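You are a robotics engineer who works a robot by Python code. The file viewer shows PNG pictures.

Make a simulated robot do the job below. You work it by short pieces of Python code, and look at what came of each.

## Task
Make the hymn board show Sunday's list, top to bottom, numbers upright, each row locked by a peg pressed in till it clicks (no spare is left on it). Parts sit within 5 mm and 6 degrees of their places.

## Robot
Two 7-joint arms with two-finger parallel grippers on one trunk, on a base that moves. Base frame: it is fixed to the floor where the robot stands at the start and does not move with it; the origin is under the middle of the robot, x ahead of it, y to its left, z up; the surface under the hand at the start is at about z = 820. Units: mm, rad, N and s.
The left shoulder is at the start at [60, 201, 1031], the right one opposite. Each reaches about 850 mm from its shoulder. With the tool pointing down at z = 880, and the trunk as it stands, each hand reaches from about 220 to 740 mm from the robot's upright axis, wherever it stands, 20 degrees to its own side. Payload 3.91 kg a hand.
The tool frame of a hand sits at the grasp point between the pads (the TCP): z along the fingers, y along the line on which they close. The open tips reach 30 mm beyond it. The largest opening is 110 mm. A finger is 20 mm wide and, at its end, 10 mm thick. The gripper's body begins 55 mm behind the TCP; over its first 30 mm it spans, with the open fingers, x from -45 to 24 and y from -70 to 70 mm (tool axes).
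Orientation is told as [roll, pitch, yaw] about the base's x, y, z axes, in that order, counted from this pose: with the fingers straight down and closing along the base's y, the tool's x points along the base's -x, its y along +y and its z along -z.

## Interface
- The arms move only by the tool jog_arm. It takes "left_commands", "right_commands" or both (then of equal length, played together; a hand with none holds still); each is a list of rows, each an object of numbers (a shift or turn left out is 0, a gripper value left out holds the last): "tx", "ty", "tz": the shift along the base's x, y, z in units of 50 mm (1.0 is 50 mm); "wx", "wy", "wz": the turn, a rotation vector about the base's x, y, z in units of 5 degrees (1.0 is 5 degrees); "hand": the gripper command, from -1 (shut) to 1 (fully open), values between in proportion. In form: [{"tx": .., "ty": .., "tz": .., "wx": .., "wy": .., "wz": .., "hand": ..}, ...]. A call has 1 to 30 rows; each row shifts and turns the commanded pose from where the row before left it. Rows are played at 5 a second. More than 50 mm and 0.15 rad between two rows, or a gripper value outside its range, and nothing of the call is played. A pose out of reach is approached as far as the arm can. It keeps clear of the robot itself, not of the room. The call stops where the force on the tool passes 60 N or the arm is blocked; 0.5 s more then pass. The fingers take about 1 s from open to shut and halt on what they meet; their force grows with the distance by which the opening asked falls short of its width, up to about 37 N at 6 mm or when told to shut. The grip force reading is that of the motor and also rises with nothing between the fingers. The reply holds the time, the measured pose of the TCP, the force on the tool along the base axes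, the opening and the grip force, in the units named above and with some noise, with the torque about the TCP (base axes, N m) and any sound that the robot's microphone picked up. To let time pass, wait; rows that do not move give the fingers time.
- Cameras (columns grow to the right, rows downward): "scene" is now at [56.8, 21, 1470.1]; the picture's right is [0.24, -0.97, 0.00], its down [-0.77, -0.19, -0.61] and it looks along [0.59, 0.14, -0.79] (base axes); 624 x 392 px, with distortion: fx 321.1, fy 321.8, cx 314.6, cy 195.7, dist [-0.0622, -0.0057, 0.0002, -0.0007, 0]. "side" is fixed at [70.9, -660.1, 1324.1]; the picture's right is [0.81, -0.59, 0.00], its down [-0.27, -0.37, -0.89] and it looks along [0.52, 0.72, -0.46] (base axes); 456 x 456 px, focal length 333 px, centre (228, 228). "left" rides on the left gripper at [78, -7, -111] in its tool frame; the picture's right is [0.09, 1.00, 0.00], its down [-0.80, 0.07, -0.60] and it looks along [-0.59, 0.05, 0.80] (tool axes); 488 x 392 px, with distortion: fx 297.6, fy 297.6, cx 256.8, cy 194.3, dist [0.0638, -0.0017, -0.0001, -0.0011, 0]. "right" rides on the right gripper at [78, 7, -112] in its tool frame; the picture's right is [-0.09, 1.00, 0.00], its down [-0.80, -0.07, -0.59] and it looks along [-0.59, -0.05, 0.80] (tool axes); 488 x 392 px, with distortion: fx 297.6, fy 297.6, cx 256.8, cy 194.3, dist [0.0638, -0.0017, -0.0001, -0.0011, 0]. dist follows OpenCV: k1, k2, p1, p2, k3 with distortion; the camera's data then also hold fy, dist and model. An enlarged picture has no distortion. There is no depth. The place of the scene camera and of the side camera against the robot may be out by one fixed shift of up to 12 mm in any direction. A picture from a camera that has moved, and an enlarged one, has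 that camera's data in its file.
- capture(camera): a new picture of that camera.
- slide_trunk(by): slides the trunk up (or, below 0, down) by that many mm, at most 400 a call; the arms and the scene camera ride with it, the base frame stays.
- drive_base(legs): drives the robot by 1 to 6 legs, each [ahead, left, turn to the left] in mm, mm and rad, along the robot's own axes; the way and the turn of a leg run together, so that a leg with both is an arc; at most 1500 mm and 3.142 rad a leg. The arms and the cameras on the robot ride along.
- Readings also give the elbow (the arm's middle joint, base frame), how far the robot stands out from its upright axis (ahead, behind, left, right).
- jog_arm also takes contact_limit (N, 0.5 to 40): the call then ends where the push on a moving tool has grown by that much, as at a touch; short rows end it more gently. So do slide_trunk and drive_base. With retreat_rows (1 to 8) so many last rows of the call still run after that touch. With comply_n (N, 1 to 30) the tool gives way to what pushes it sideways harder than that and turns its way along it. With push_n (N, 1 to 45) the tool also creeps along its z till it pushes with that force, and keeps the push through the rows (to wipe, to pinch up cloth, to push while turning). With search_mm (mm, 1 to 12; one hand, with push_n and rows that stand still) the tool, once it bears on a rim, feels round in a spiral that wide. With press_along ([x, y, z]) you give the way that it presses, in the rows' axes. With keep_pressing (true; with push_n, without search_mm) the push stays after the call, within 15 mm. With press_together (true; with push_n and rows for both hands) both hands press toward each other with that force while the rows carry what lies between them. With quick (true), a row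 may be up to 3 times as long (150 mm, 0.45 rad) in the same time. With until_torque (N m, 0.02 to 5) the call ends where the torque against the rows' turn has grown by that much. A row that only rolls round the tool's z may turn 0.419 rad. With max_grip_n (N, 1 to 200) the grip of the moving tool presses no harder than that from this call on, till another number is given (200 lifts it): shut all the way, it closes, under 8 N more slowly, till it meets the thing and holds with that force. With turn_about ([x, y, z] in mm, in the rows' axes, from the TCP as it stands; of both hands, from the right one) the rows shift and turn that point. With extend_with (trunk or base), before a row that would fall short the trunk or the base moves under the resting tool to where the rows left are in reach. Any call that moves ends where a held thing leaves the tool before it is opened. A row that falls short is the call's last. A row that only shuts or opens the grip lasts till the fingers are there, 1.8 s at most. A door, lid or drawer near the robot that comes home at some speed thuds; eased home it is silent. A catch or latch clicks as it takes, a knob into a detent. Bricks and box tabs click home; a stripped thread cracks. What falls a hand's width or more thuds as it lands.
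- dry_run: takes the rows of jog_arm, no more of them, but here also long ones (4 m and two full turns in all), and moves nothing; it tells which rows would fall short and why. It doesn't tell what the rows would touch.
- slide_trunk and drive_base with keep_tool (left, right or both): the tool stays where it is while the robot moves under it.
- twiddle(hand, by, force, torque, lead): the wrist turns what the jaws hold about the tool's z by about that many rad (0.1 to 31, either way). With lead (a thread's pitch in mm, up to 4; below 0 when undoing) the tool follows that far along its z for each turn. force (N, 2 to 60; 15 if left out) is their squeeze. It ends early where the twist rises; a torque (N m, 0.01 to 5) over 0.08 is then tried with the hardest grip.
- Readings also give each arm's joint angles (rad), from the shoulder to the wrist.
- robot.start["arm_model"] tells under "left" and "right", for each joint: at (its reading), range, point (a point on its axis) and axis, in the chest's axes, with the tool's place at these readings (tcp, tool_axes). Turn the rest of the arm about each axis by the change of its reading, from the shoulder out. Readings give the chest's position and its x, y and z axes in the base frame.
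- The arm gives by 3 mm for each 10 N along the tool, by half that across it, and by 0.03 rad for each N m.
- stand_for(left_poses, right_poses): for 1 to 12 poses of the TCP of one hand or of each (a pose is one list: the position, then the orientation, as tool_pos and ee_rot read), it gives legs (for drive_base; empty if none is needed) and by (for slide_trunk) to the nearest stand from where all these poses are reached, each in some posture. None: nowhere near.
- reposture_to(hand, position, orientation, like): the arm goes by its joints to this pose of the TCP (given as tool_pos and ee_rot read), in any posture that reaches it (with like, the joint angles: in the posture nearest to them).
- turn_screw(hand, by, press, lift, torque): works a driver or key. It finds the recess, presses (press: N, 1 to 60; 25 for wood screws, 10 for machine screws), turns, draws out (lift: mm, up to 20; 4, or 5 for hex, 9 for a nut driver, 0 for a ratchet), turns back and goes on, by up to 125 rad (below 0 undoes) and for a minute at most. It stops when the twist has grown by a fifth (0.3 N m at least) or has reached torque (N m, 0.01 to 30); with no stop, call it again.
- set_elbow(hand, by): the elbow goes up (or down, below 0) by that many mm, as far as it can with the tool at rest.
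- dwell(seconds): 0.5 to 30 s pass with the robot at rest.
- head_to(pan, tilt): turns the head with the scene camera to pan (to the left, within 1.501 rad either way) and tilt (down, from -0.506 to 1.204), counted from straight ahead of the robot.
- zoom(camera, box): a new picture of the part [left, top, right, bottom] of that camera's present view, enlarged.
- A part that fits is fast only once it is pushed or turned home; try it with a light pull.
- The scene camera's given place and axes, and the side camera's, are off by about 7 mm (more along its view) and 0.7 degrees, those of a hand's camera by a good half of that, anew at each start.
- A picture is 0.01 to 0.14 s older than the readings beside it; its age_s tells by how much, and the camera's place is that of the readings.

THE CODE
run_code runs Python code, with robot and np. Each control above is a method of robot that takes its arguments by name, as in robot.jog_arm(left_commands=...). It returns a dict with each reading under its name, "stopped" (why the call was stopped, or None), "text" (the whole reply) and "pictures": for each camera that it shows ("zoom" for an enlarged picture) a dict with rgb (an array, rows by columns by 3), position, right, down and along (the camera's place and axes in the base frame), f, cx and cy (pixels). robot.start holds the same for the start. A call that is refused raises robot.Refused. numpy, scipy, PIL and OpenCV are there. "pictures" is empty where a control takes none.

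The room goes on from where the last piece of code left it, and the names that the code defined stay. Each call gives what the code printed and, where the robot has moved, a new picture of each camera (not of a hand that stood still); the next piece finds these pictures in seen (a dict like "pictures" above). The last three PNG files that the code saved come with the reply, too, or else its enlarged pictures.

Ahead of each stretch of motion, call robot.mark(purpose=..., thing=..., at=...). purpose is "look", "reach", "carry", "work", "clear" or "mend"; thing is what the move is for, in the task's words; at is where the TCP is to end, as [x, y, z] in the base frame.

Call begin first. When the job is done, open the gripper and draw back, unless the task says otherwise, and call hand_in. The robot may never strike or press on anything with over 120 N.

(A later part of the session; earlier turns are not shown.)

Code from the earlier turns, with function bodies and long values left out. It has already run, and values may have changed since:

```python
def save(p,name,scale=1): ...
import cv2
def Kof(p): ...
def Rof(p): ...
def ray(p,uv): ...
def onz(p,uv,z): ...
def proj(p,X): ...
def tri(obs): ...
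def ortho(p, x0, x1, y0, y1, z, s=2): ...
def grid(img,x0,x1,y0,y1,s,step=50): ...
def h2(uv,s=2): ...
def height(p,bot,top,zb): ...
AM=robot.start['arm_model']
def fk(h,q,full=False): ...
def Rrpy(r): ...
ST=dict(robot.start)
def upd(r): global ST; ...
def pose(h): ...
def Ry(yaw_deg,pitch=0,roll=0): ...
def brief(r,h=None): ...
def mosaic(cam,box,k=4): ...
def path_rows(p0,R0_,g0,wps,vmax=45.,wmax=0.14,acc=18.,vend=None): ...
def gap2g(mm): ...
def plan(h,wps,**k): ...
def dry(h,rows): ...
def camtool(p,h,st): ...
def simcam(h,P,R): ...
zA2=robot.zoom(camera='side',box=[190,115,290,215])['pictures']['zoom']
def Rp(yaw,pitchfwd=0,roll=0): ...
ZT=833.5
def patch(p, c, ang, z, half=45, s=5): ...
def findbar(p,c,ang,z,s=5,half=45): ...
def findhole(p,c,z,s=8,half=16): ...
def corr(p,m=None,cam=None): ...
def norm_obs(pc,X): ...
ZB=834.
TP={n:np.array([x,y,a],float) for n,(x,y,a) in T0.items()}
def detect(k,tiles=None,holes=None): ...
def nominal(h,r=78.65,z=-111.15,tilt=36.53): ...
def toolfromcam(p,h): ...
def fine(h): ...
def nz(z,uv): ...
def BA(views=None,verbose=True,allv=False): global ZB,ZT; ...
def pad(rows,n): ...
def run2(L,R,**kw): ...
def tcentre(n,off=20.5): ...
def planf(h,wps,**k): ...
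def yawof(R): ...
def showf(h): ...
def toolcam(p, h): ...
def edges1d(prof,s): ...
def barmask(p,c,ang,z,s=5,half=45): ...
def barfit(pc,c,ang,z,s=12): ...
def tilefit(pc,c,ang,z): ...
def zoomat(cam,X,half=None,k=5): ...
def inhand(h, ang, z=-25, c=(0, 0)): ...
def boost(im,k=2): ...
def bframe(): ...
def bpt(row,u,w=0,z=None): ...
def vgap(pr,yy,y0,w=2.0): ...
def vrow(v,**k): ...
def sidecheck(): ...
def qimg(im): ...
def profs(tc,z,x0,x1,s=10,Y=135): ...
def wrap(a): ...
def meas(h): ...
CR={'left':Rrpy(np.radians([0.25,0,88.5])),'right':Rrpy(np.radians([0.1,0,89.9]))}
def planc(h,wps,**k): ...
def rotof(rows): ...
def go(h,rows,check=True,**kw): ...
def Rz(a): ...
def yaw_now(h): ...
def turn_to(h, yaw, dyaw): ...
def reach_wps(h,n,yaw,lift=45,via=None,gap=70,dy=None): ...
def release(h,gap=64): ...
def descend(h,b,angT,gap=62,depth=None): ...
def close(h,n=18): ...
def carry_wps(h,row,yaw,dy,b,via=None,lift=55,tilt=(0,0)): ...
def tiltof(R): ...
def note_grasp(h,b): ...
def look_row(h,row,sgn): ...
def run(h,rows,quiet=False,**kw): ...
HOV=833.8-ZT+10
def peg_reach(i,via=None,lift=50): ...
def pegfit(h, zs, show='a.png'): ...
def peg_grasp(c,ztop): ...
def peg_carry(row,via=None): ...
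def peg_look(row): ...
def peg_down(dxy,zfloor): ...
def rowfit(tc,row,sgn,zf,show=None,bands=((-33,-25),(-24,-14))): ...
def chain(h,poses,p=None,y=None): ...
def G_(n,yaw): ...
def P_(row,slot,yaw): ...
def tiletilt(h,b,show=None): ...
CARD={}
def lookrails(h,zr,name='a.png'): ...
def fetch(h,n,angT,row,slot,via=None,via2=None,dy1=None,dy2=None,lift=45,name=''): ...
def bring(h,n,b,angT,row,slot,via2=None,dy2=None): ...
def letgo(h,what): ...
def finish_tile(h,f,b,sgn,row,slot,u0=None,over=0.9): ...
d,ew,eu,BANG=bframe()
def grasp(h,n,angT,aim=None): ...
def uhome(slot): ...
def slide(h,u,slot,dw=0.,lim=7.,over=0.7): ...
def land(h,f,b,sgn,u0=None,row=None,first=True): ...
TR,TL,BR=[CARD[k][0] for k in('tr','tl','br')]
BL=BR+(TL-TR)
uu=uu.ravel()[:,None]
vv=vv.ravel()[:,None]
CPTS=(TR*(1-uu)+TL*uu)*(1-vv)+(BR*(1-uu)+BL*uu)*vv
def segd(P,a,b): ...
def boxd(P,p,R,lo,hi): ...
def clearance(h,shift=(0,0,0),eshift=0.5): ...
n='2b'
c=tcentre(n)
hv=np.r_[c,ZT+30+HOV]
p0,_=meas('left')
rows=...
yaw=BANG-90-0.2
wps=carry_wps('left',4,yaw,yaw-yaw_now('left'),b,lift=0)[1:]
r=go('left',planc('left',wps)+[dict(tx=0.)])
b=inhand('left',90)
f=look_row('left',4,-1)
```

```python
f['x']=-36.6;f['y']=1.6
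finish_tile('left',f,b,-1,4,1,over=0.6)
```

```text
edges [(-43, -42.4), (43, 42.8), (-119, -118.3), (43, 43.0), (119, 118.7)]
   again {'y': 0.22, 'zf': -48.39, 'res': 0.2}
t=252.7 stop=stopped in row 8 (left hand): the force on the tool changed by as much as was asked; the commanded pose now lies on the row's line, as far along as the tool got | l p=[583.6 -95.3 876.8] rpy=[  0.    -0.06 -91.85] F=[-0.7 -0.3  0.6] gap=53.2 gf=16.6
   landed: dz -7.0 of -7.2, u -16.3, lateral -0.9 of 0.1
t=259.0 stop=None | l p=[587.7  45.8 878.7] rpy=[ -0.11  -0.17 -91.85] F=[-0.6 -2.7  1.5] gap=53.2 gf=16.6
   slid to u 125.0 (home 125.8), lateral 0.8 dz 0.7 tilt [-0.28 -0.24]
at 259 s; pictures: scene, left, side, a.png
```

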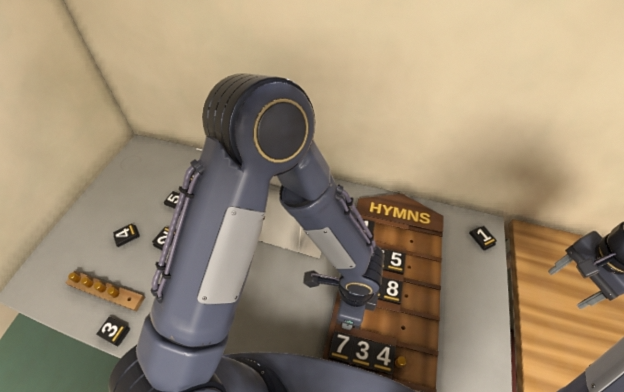

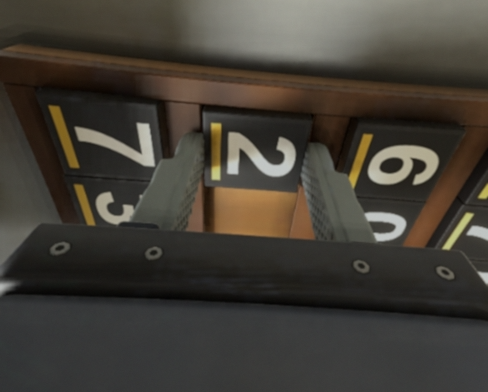

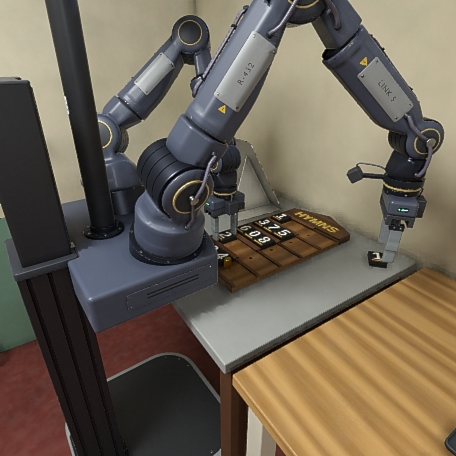

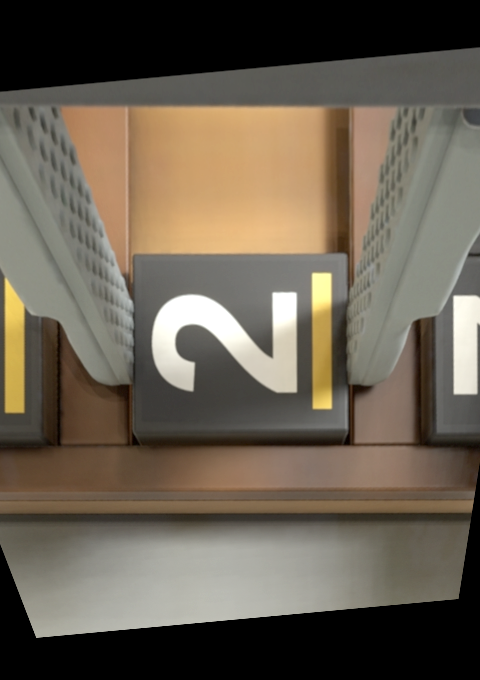

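```python
CR['left']=Rrpy(np.radians([0,0,-91.7]))
letgo('left','number tile 2 in the fourth row')
b,f=fetch('left','5b',90,4,2,via=[[620,480,922]],via2=[[620,480,920]])
```

```text
t=264.8 stop=None | l p=[798.2 591.6 872.4] rpy=[ 0.17  0.06 -9.4 ] F=[ 0.1 -0.8 -0.1] gap=69.7 gf=0.0
   fine [798.18 589.97 873.06] [ 0.2   0.15 -9.42] q [0.637, 0.976, -0.031, 1.009, -0.309, 0.96, -0.651] chest z 1136.7
   in hand: centre [-1.  -2.5] ang 89.97 depth -8.39
   implied ZT 834.3
t=265.9 stop=None | l p=[798.2 588.6 861.4] rpy=[ 0.06  0.17 -9.4 ] F=[-0.6  0.5 -0.4] gap=62.0 gf=0.1
   in hand: centre [0.75 0.43] ang 89.95 depth 2.18
t=266.4 stop=None | l p=[797.1 588.4 860.5] rpy=[ 0.06  0.17 -9.4 ] F=[-0.1 -0.4  0. ] gap=62.0 gf=0.1
   in hand: centre [0.49 1.22] ang 89.97 depth 3.28
t=267.4 stop=None | l p=[797.1 588.7 860.6] rpy=[-0.06  0.29 -9.45] F=[-0.4 -0.2  0.1] gap=53.1 gf=16.8
   in hand: centre [0.52 0.12] ang 89.95 depth 3.31
26
t=273.5 stop=None | l p=[ 581.3 -118.8  887.5] rpy=[  0.11   0.   -91.39] F=[ 0.  -0.1 -0.6] gap=53.1 gf=16.8
   fine [ 581.89 -119.56  887.93] [  0.09   0.17 -91.27] q [-0.735, 1.196, 0.267, 1.653, -0.744, 0.74, -0.047] chest z 1135.5
   in hand: centre [0.53 0.1 ] ang 89.96 depth 3.16
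   edges [(-119, -116.2), (-43, -40.4), (43, 44.8), (-119, -116.2), (-43, -40.8), (43, 44.8), (119, 120.5)]
   row {'y': 2.12, 'zf': -52.03, 'res': 0.16} world says y 1.4 zf -51.6 x -37.5 holes [([-38.6, 77.7], 9.1)] own [-39.55   2.05] tile tilt [-0.25 -0.06] yaw [  0.1    0.08 -91.33]
at 274 s; pictures: scene, left, side, a.png
```

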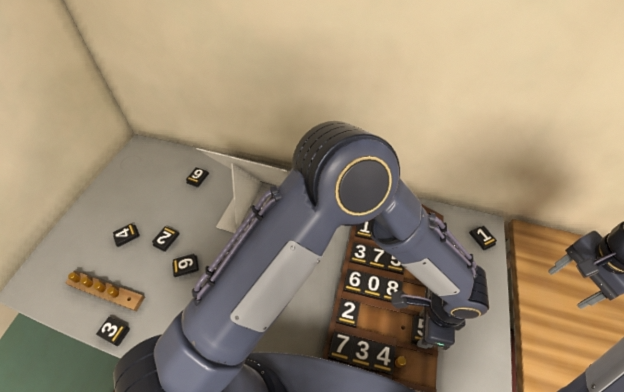

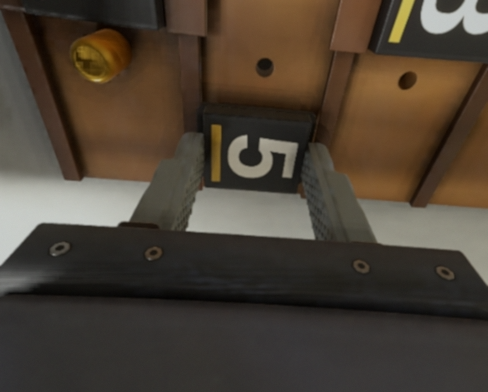

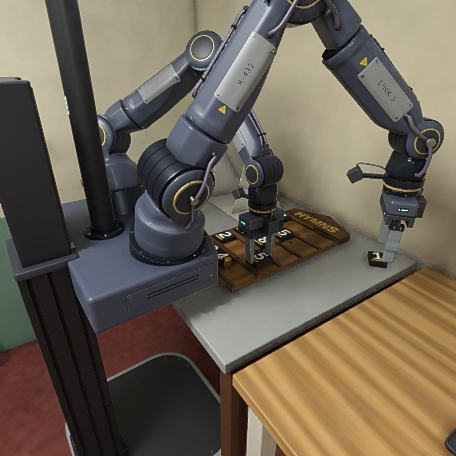

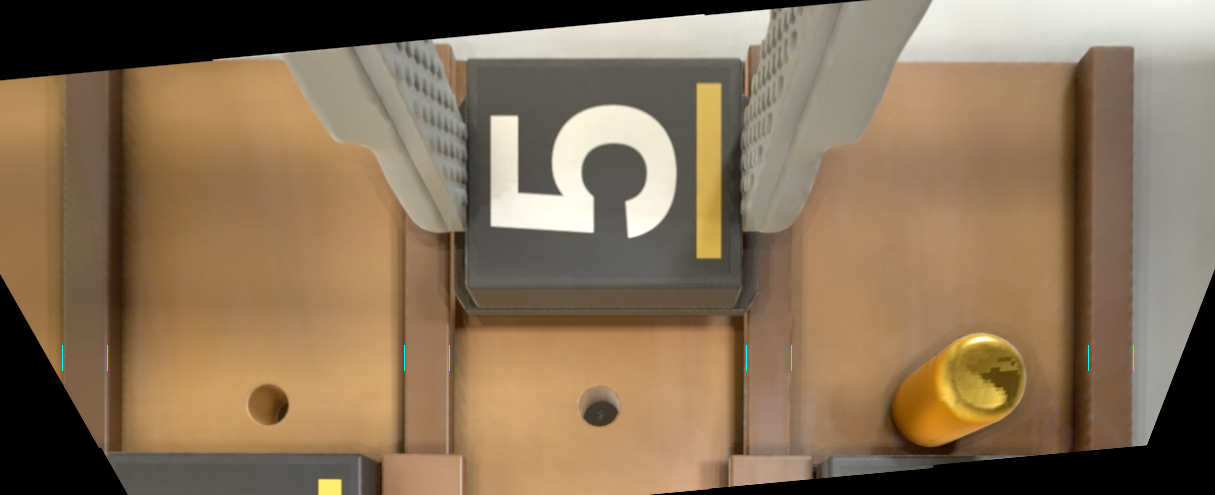

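```python
f['x']=-38.9
finish_tile('left',f,b,-1,4,2,over=0.6)
```

```text
edges [(-43, -42.7), (43, 43.0), (-119, -118.7), (43, 43.0), (119, 119.0)]
   again {'y': 0.19, 'zf': -47.48, 'res': 0.16}
t=275.9 stop=stopped in row 6 (left hand): the force on the tool changed by as much as was asked; the commanded pose now lies on the row's line, as far along as the tool got | l p=[585.6 -99.5 878.2] rpy=[  0.17   0.06 -91.33] F=[-0.9 -0.6 -1. ] gap=53.1 gf=16.7
   landed: dz -4.9 of -6.6, u -18.9, lateral 0.8 of 0.1
t=280.7 stop=None | l p=[587.7   1.1 877.6] rpy=[  0.11  -0.17 -91.39] F=[-1.  -1.9  0.6] gap=53.1 gf=16.7
   slid to u 80.0 (home 80.8), lateral -0.1 dz -0.1 tilt [-0.45 -0.09]
at 281 s; pictures: scene, left, side, a.png
```

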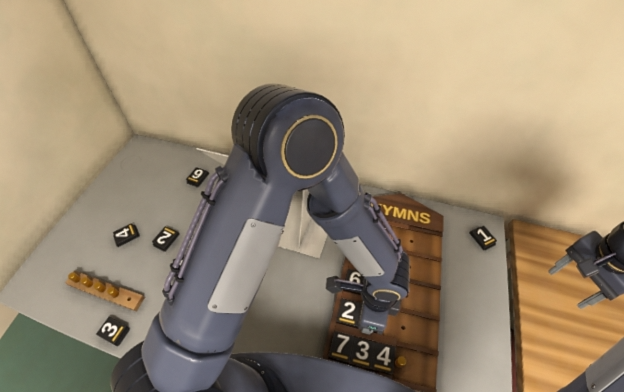

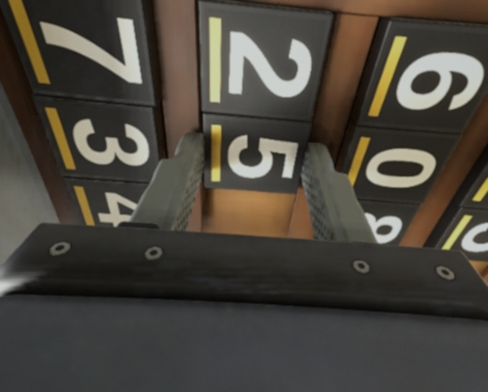

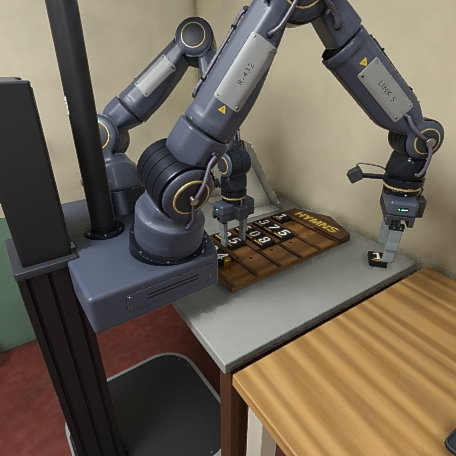

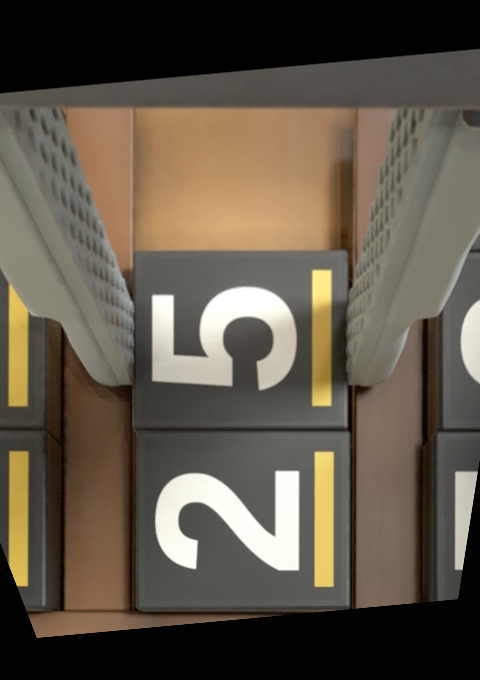

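```python
def shoulder(h): return np.array(ST['chest position'])+np.array(ST['chest axes']).T@np.array(AM[h]['point'][1])
def swivel(h):
    s=shoulder(h);p,R=pose(h);w=p-205*R[:,2];e=np.array(ST[h+'_elbow']);u=(w-s)/np.linalg.norm(w-s)
    up=np.array([0,0,1.])-u[2]*u;up/=np.linalg.norm(up);lf=np.cross(up,u);return np.degrees(np.arctan2((e-s)@lf,(e-s)@up))
def elbow_at(h,p,sw):
    s=shoulder(h);w=np.array(p)+[0,0,205];D=np.linalg.norm(w-s);u=(w-s)/D;a=(338**2-312**2+D*D)/(2*D);r=np.sqrt(max(0,338**2-a*a))
    up=np.array([0,0,1.])-u[2]*u;up/=np.linalg.norm(up);lf=np.cross(up,u);t=np.radians(sw);return s+u*a+r*(np.cos(t)*up+np.sin(t)*lf),w,D
print(swivel('left'),shoulder('left'),clearance('left'))
for nm,p in(('pre',bpt(1,-60,0,890)),('u0',bpt(1,0,0,877)),('slot3',bpt(1,36,0,877)),('slot2',bpt(1,81,0,877)),('slot2 up',bpt(1,81,0,925)),('mid',[700,-60,925]),('mid2',[650,50,925]),('peg1',bpt(1,0,0,873)),('R2peg',bpt(2,0,0,873))):
    out=[]
    for sw in(0,20,35,50):
        e,w,D=elbow_at('left',p,sw);out.append(round(min(segd(CPTS,e,w)-48,segd(CPTS,shoulder('left'),e)-60,np.linalg.norm(CPTS-e,axis=1).min()-75)))
    print(nm,round(D),out)
```

```text
21.85685104187662 [ 342.65  249.78 1136.06] {'forearm': 162, 'wrist': 171, 'body': 170, 'cam': 147}
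pre 615 [160, 129, 104, 79]
u0 580 [130, 106, 84, 60]
slot3 561 [108, 87, 67, 44]
slot2 539 [77, 60, 43, 24]
slot2 up 536 [98, 86, 73, 56]
mid 473 [161, 149, 132, 108]
mid2 367 [97, 97, 97, 92]
peg1 581 [128, 104, 82, 58]
R2peg 520 [155, 131, 107, 78]
at 281 s; pictures: none, as the robot has not moved
```

```python
zs=robot.zoom(camera='side',box=[340,200,456,316])['pictures']['zoom'];zs['cam']='side';save(zs,'a.png',2)
zw=robot.zoom(camera='scene',box=[440,170,570,252])['pictures']['zoom'];zw['cam']='scene';save(zw,'b.png',1.6)
zk=robot.zoom(camera='scene',box=[60,20,260,180])['pictures']['zoom'];zk['cam']='scene';save(zk,'c.png',1.6)
```

```text
at 281 s; pictures: a.png, b.png, c.png
```

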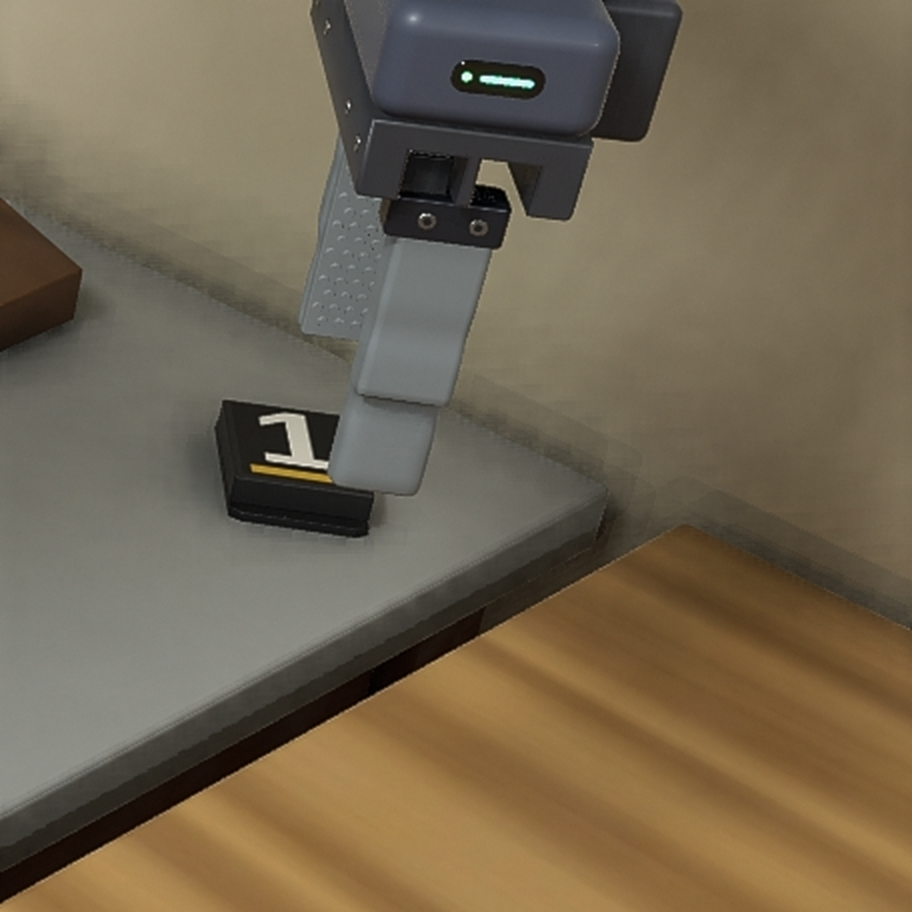

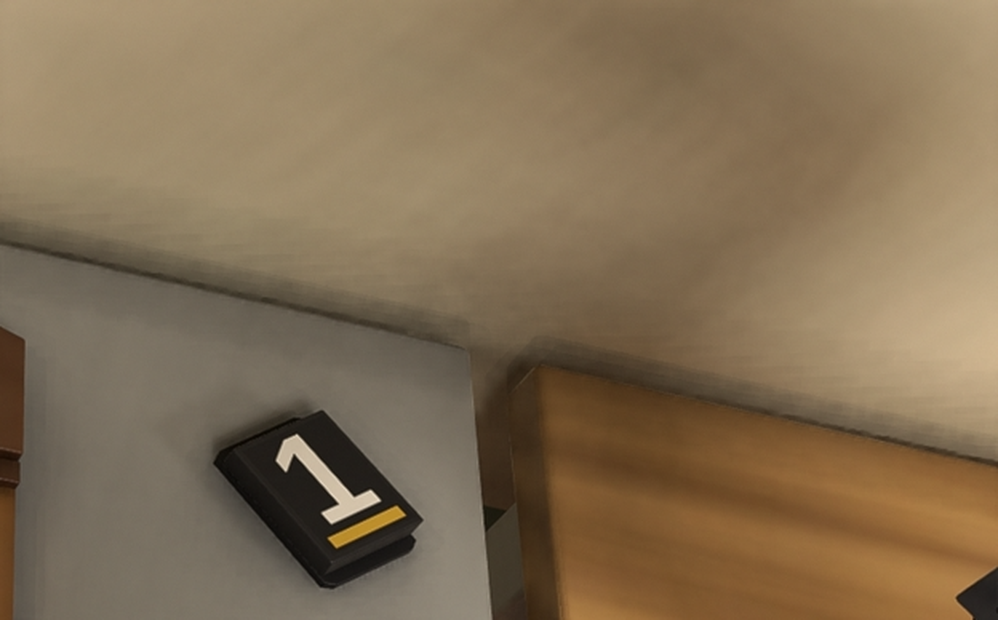

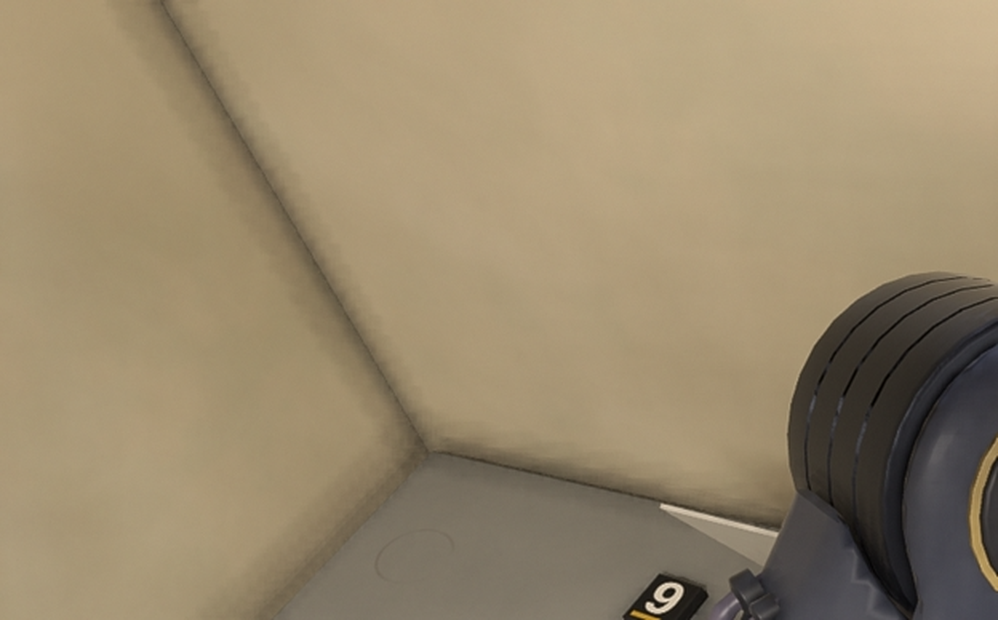

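```python
k=corr(zk);a2=corr(zA2)
d1=ray(k,h2((290,217),1.6))[0][:2];d2=ray(a2,(48,100))[0][:2]
t=np.linalg.solve(np.c_[d1,-d2],a2['position'][:2]-k['position'][:2]);corner=k['position'][:2]+t[0]*d1;print('room corner',corner)
print('table back left',onz(k,h2((431,452),1.6),820),'back right',onz(corr(zw),h2([(470,350),(0,243)],1.6),820))
# hand outline in the tool frame from the side camera (right hand now) and the scene camera
p,R=meas('right');zh=zoomat('side',p+[0,0,90],k=4.5);zh2=zoomat('scene',p+[0,0,90],k=4.5)
out=[]
for z in(zh,zh2):
    c_=corr(z);im=cv2.resize(z['rgb'],None,fx=2,fy=2,interpolation=cv2.INTER_CUBIC)
    for zt,col in((-55,(0,255,255)),(-110,(255,255,0))):
        Q=np.array([[-45,-70,zt],[-45,70,zt],[24,70,zt],[24,-70,zt]]);u=proj(c_,p+Q@R.T)*2;cv2.polylines(im,[u.astype(np.int32)],True,col,1)
    out.append(boost(im,1.3))
save(out[0],'a.png');save(out[1],'b.png');print(p,yawof(R))
```

```text
room corner [1049.15  902.56]
table back left [1035.22  883.69  820.  ] back right [[ 962.76 -351.63  820.  ]
 [ 974.38 -167.45  820.  ]]
[ 688.93 -382.24  998.07] [  0.18   0.16 -53.36]
at 281 s; pictures: a.png, b.png
```

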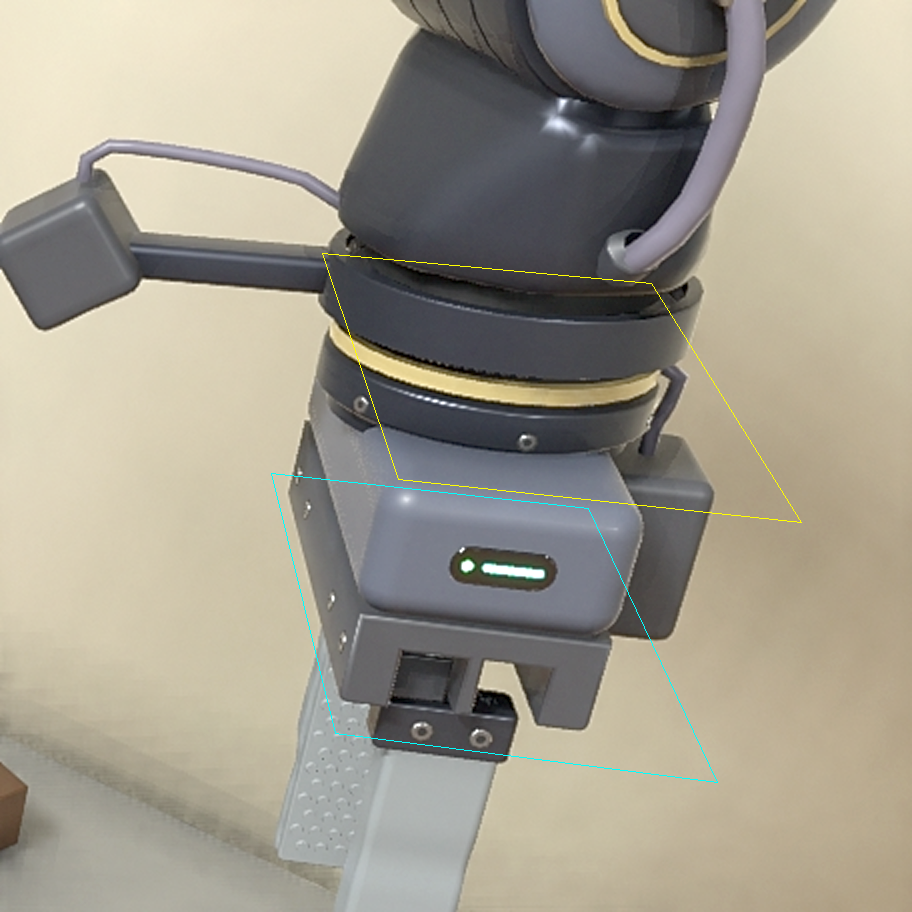

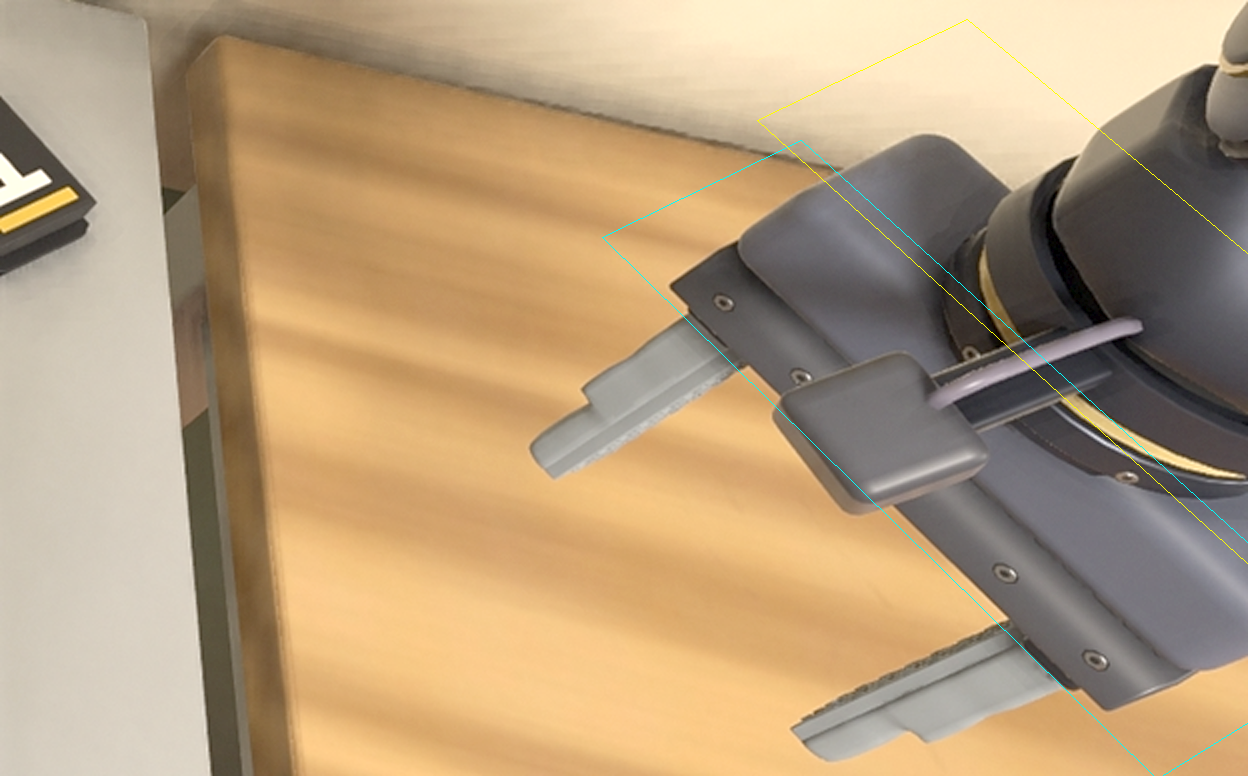

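```python
letgo('left','number tile 5 in the fourth row')
L=planc('left',reach_wps('left','4b',wrap(TP['4b'][2]-90),via=[[600,400,925]]))
Rr=planc('right',reach_wps('right','1a',wrap(TP['1a'][2]-90),lift=0))
dl,dr=dry('left',L),dry('right',Rr);print(len(L),len(Rr),dl,dr)
if 'every' in dl and 'every' in dr:
    robot.mark(purpose='reach',thing='number tile 1 for row 4 (right hand) and number tile 4 for row 1 (left hand)',at=[*tcentre('1a'),ZT+25])
    r=run2(L+[dict(tx=0.)],Rr);CR['left']=rotof(L)@CR['left'];CR['right']=rotof(Rr)@CR['right']
    if not r['stopped']:
        b=grasp('right','1a',90)
        b,f=bring('right','1a',b,90,4,3)
```

```text
22 9 every row is in reach every row is in reach
t=287.3 stop=None | l p=[658.2 671.9 872.9] rpy=[ 0.17  0.17 47.96] F=[0.3 0.  0.6] gap=70.3 gf=0.0 | r p=[ 874.7 -281.5  875.2] rpy=[  0.46   0.06 -52.88] F=[-0.1  0.  -0.1] gap=68.9 gf=0.0
   >> ["left joints allow a turn about the tool's z of: [3.316, -3.665]", "right joints allow a turn about the tool's z of: [2.793, -4.189]"]
   in hand: centre [ 0.81 -1.3 ] ang 90.24 depth -11.18
   implied ZT 833.8
t=288.8 stop=None | r p=[ 874.  -283.6  859.4] rpy=[  0.     0.11 -52.25] F=[-0.5 -0.5  0. ] gap=62.1 gf=0.1
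   in hand: centre [0.2  1.06] ang 89.66 depth 4.58
t=289.5 stop=None | r p=[ 874.3 -283.7  860.8] rpy=[  0.     0.11 -52.25] F=[-0.6 -0.3 -0.1] gap=62.1 gf=0.1
   in hand: centre [-0.34  1.25] ang 89.66 depth 3.12
t=291.1 stop=None | r p=[ 874.  -284.4  862.4] rpy=[  0.11   0.   -52.25] F=[-0.1 -0.6  0.2] gap=52.9 gf=16.5
   in hand: centre [-0.45 -0.05] ang 90.02 depth 3.84
15
t=294.3 stop=None | r p=[ 583.7 -115.3  886.9] rpy=[  0.34   0.17 -91.85] F=[ 0.4 -1.1 -0.3] gap=52.9 gf=16.8
   fine [ 583.71 -116.08  887.38] [  0.3    0.17 -91.77] q [-0.583, 0.803, -0.565, 2.358, 0.431, 0.127, 1.316] chest z 1135.1
   in hand: centre [-0.43 -0.07] ang 90.01 depth 3.73
   edges [(-119, -118.6), (43, 43.2), (-119, -118.6), (43, 43.2)]
   row {'y': 0.29, 'zf': -50.78, 'res': 0.0} world says y -0.6 zf -51.0 x -34.0 holes [([-37.0, 75.6], 9.0)] own [-37.18   0.35] tile tilt [ 0.13 -0.23] yaw [  0.32   0.17 -91.81]
at 294 s; pictures: scene, right, left, side, a.png
```

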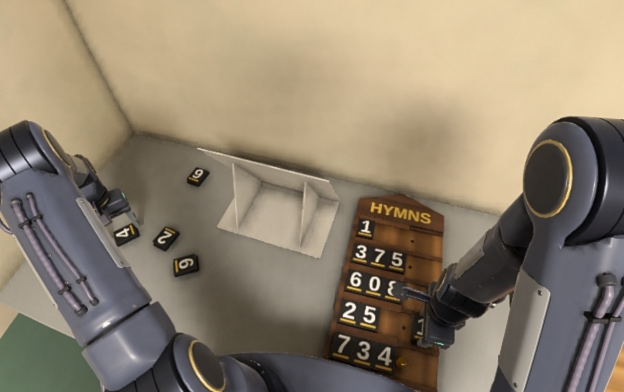

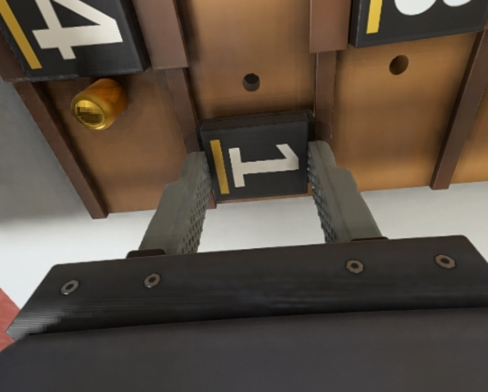

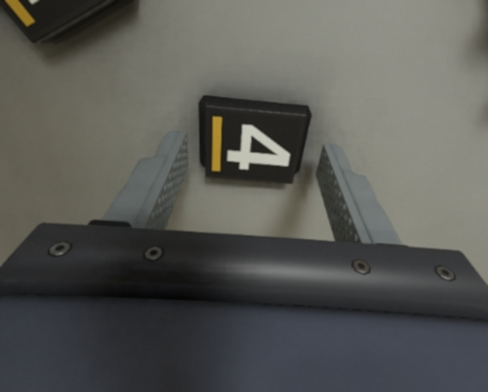

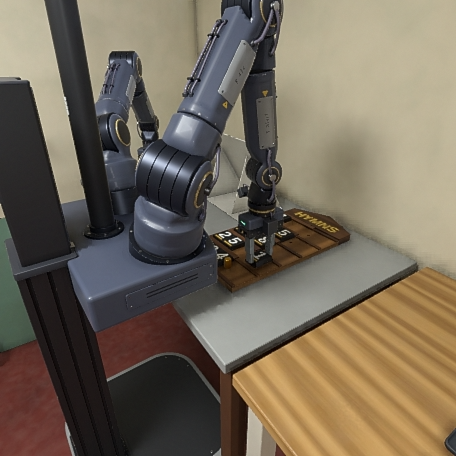

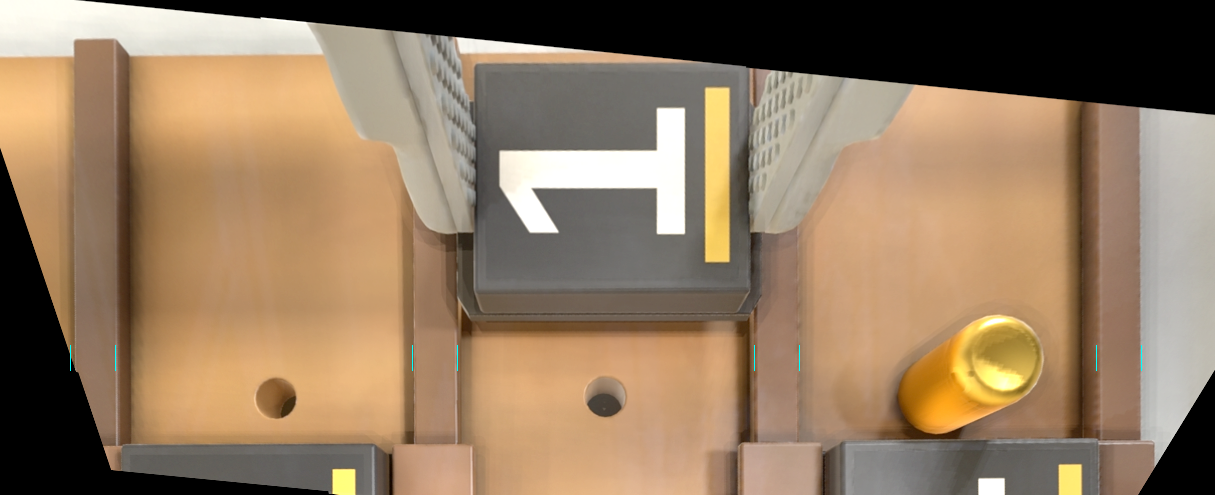

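```python
f['x']=-37.1;f['y']=0.45
finish_tile('right',f,b,-1,4,3,over=0.6)
```

```text
edges [(-119, -118.8), (43, 43.2), (-119, -118.8), (43, 43.2)]
   again {'y': 0.33, 'zf': -46.54, 'res': 0.0}
t=297.2 stop=stopped in row 8 (right hand): the force on the tool changed by as much as was asked; the commanded pose now lies on the row's line, as far along as the tool got | r p=[584.7 -96.5 875.8] rpy=[  0.29   0.17 -91.85] F=[-0.1  0.7  1.1] gap=52.9 gf=16.7
   landed: dz -5.8 of -6.3, u -17.1, lateral 1.8 of 0.3
t=298.1 stop=stopped in row 3 (right hand): the force on the tool changed by as much as was asked; the commanded pose now lies on the row's line, as far along as the tool got | r p=[584.5 -96.5 876.2] rpy=[  0.29   0.17 -91.85] F=[-0.3  0.4  1.4] gap=52.9 gf=15.9
   slid to u -16.9 (home 35.8), lateral -0.2 dz -0.4 tilt [ 0.2  -0.21]
at 298 s; pictures: scene, right, side, a.png
```

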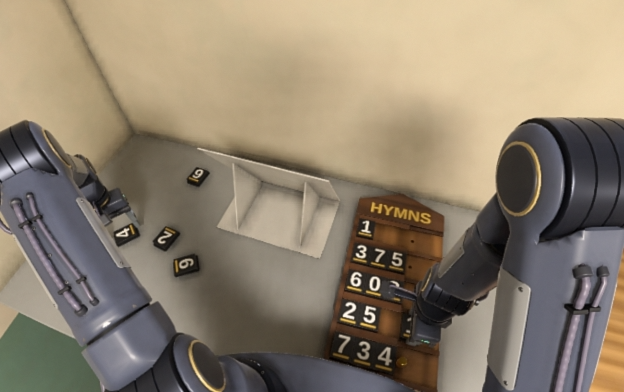

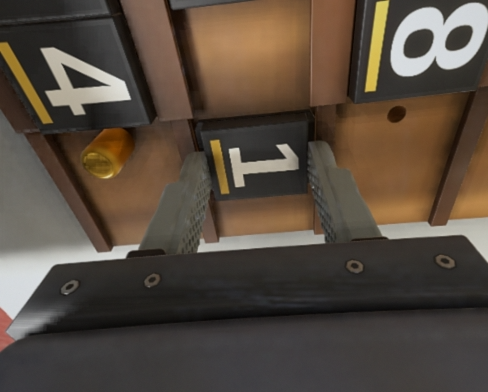

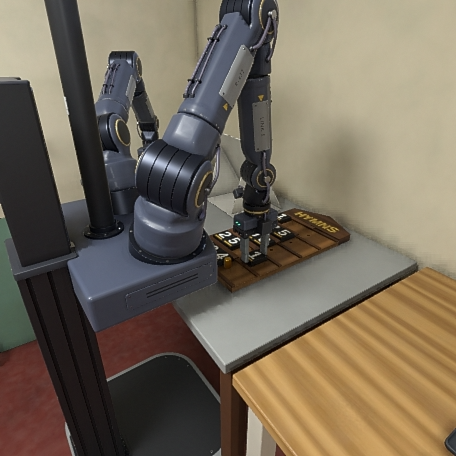

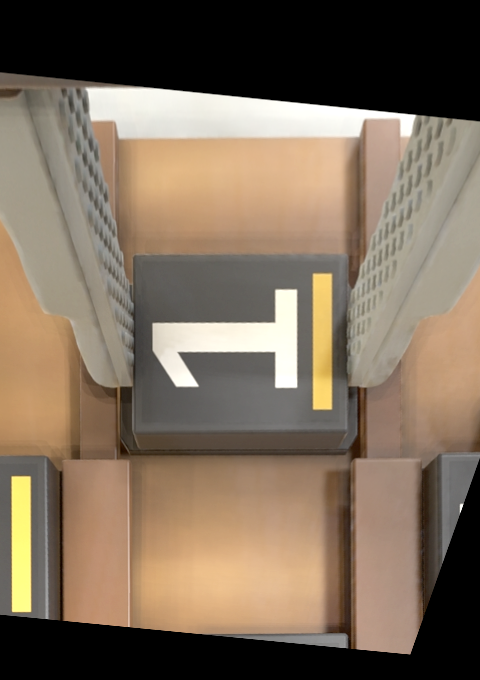

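```python
b=inhand('right',90);f=look_row('right',4,-1)
robot.mark(purpose='mend',thing='number tile 1 into row 4',at=bpt(4,36,0,ZB+40).tolist())
d,ew,eu,BANG=bframe()
p0,_=meas('right')
r=go('right',[vrow([0,0,0.7]),vrow(eu*1.5),vrow(eu*2),vrow(eu*2)],check=False,contact_limit=5.);p1,_=meas('right');print(p1-p0)
m=mosaic('right',[130,0,400,245],3);im,back=patch(toolcam(m,'right'),(-10,0),0,b['z']-6,(50,45),8);save(boost(im,1.4),'b.png')
```

```text
in hand: centre [-0.45 -0.05] ang 90.04 depth 3.85
   edges [(-119, -122.2), (43, 46.7), (-119, -119.1), (43, 42.0)]
   row {'y': 0.74, 'zf': -36.81, 'res': 2.3} world says y -0.7 zf -40.0 x -14.3 holes [([-16.9, 73.3], 8.6)] own None tile tilt [ 0.2  -0.21] yaw [  0.3    0.23 -91.83]
t=299.4 stop=None | r p=[584.2 -90.2 877. ] rpy=[  0.34   0.11 -91.85] F=[ 0.2  0.2 -0.5] gap=52.9 gf=16.4
[-0.22  6.2   1.28]
at 299 s; pictures: scene, right, side, a.png, b.png
```

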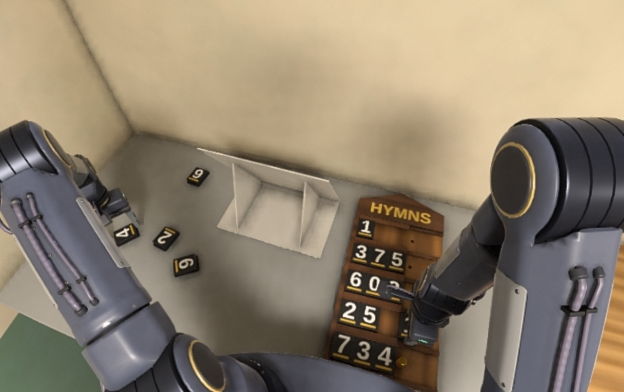

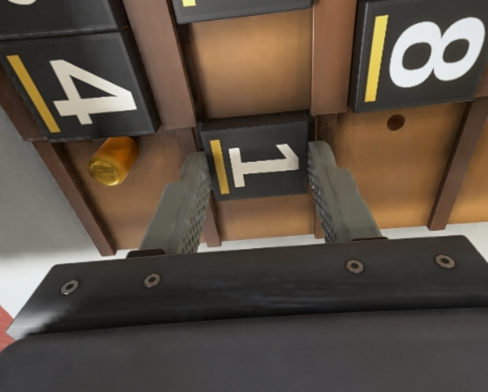

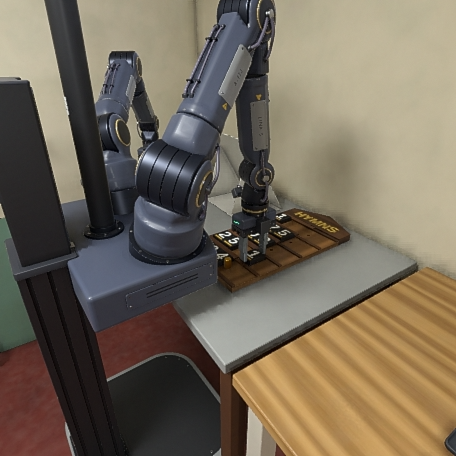

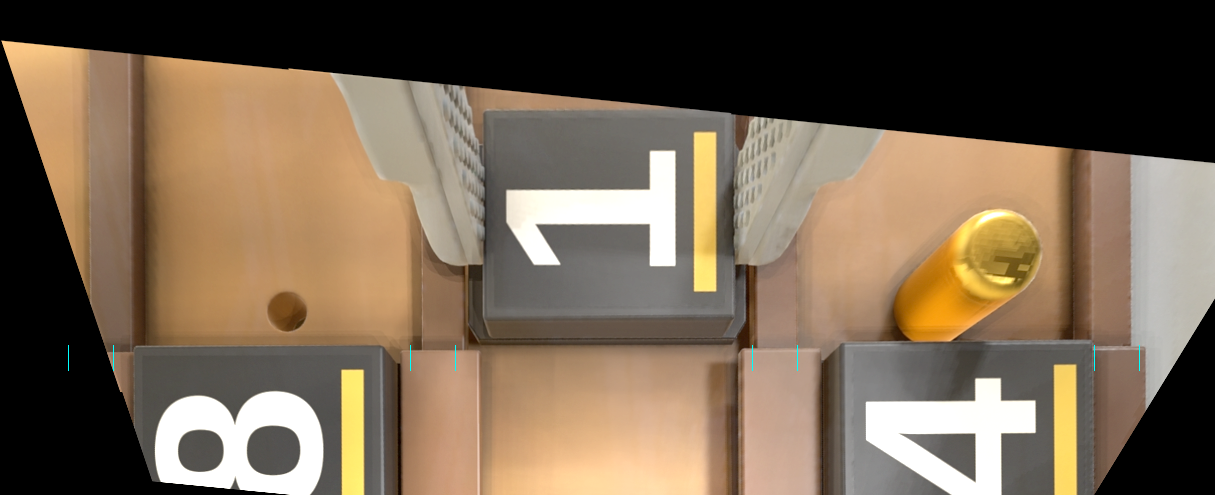

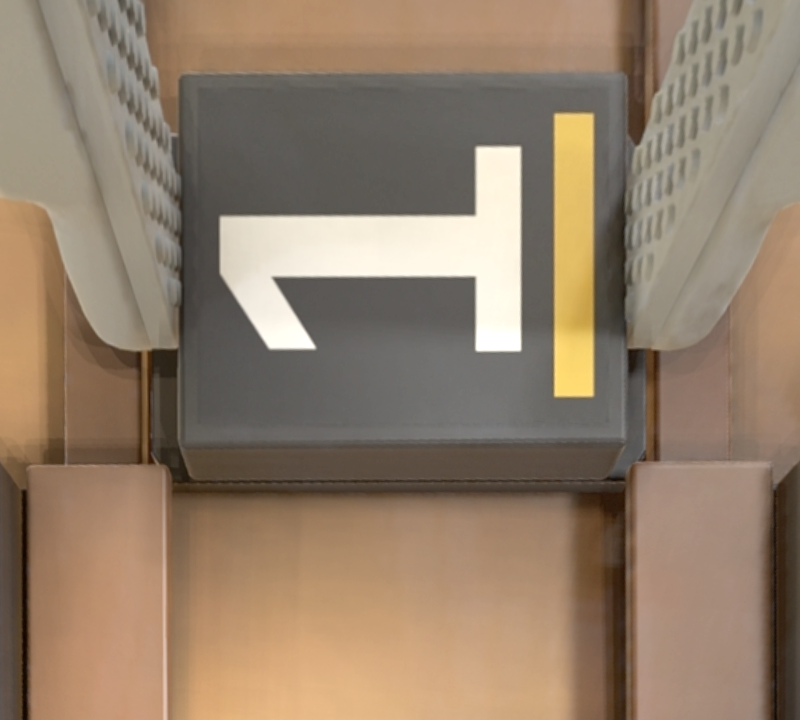

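```python
robot.mark(purpose='carry',thing='number tile 1 into row 4',at=bpt(4,36,0,ZB+40).tolist())
go('right',[vrow([0,0,-0.5])],check=False,quiet=True)
u1=slide('right',-10.8,3,over=0.6)
m=mosaic('right',[130,0,400,245],2.5);im,back=patch(toolcam(m,'right'),(0,0),0,b['z'],(60,85),4);save(boost(im,1.4),'a.png')
```

```text
t=301.8 stop=stopped in row 6 (right hand): the force on the tool changed by as much as was asked; the commanded pose now lies on the row's line, as far along as the tool got | r p=[582.8 -63.1 876.8] rpy=[  0.29   0.29 -91.85] F=[-0.1  0.7  1.6] gap=52.9 gf=16.5
   slid to u 16.9 (home 35.8), lateral -1.4 dz 0.3 tilt [ 0.26 -0.13]
at 302 s; pictures: scene, right, side, a.png
```

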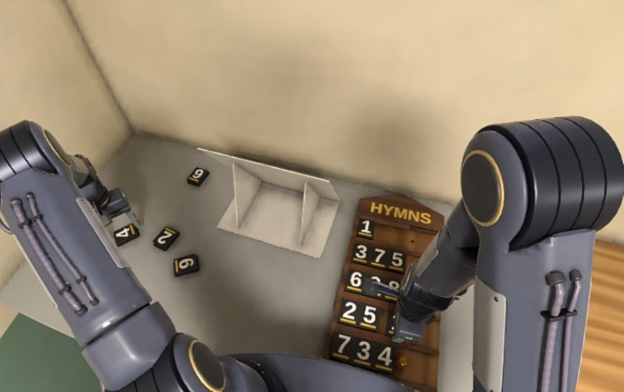

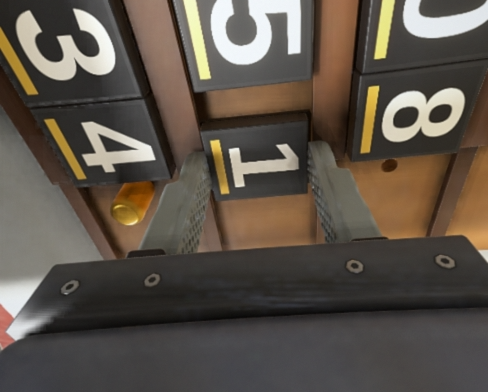

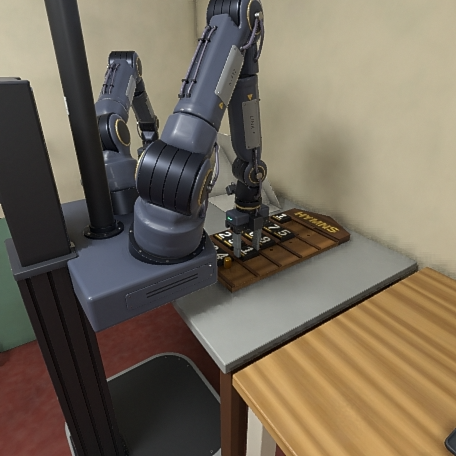

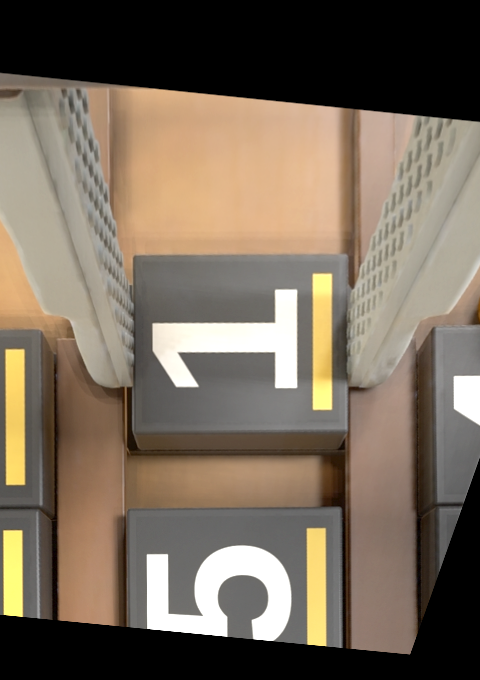

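```python
p0,_=meas('right')
rows=[vrow(np.r_[ew*0.7,0.6]),vrow(eu*2)]+[vrow(eu*3)]*4+[vrow(eu*2.3),vrow(eu*1.7),vrow(eu*1.3)]
r=go('right',rows,check=False,contact_limit=7.,comply_n=2);p1,_=meas('right');print(p1-p0)
m=mosaic('right',[130,0,400,245],2.5);im,back=patch(toolcam(m,'right'),(0,0),0,b['z'],(60,85),4);save(boost(im,1.4),'a.png')
```

```text
t=304.1 stop=None | r p=[584.6 -46.  877.2] rpy=[  0.23   0.   -91.67] F=[-0.8 -3.  -0.5] gap=52.9 gf=16.7
[ 1.82 17.53 -0.64]
at 304 s; pictures: scene, right, side, a.png
```

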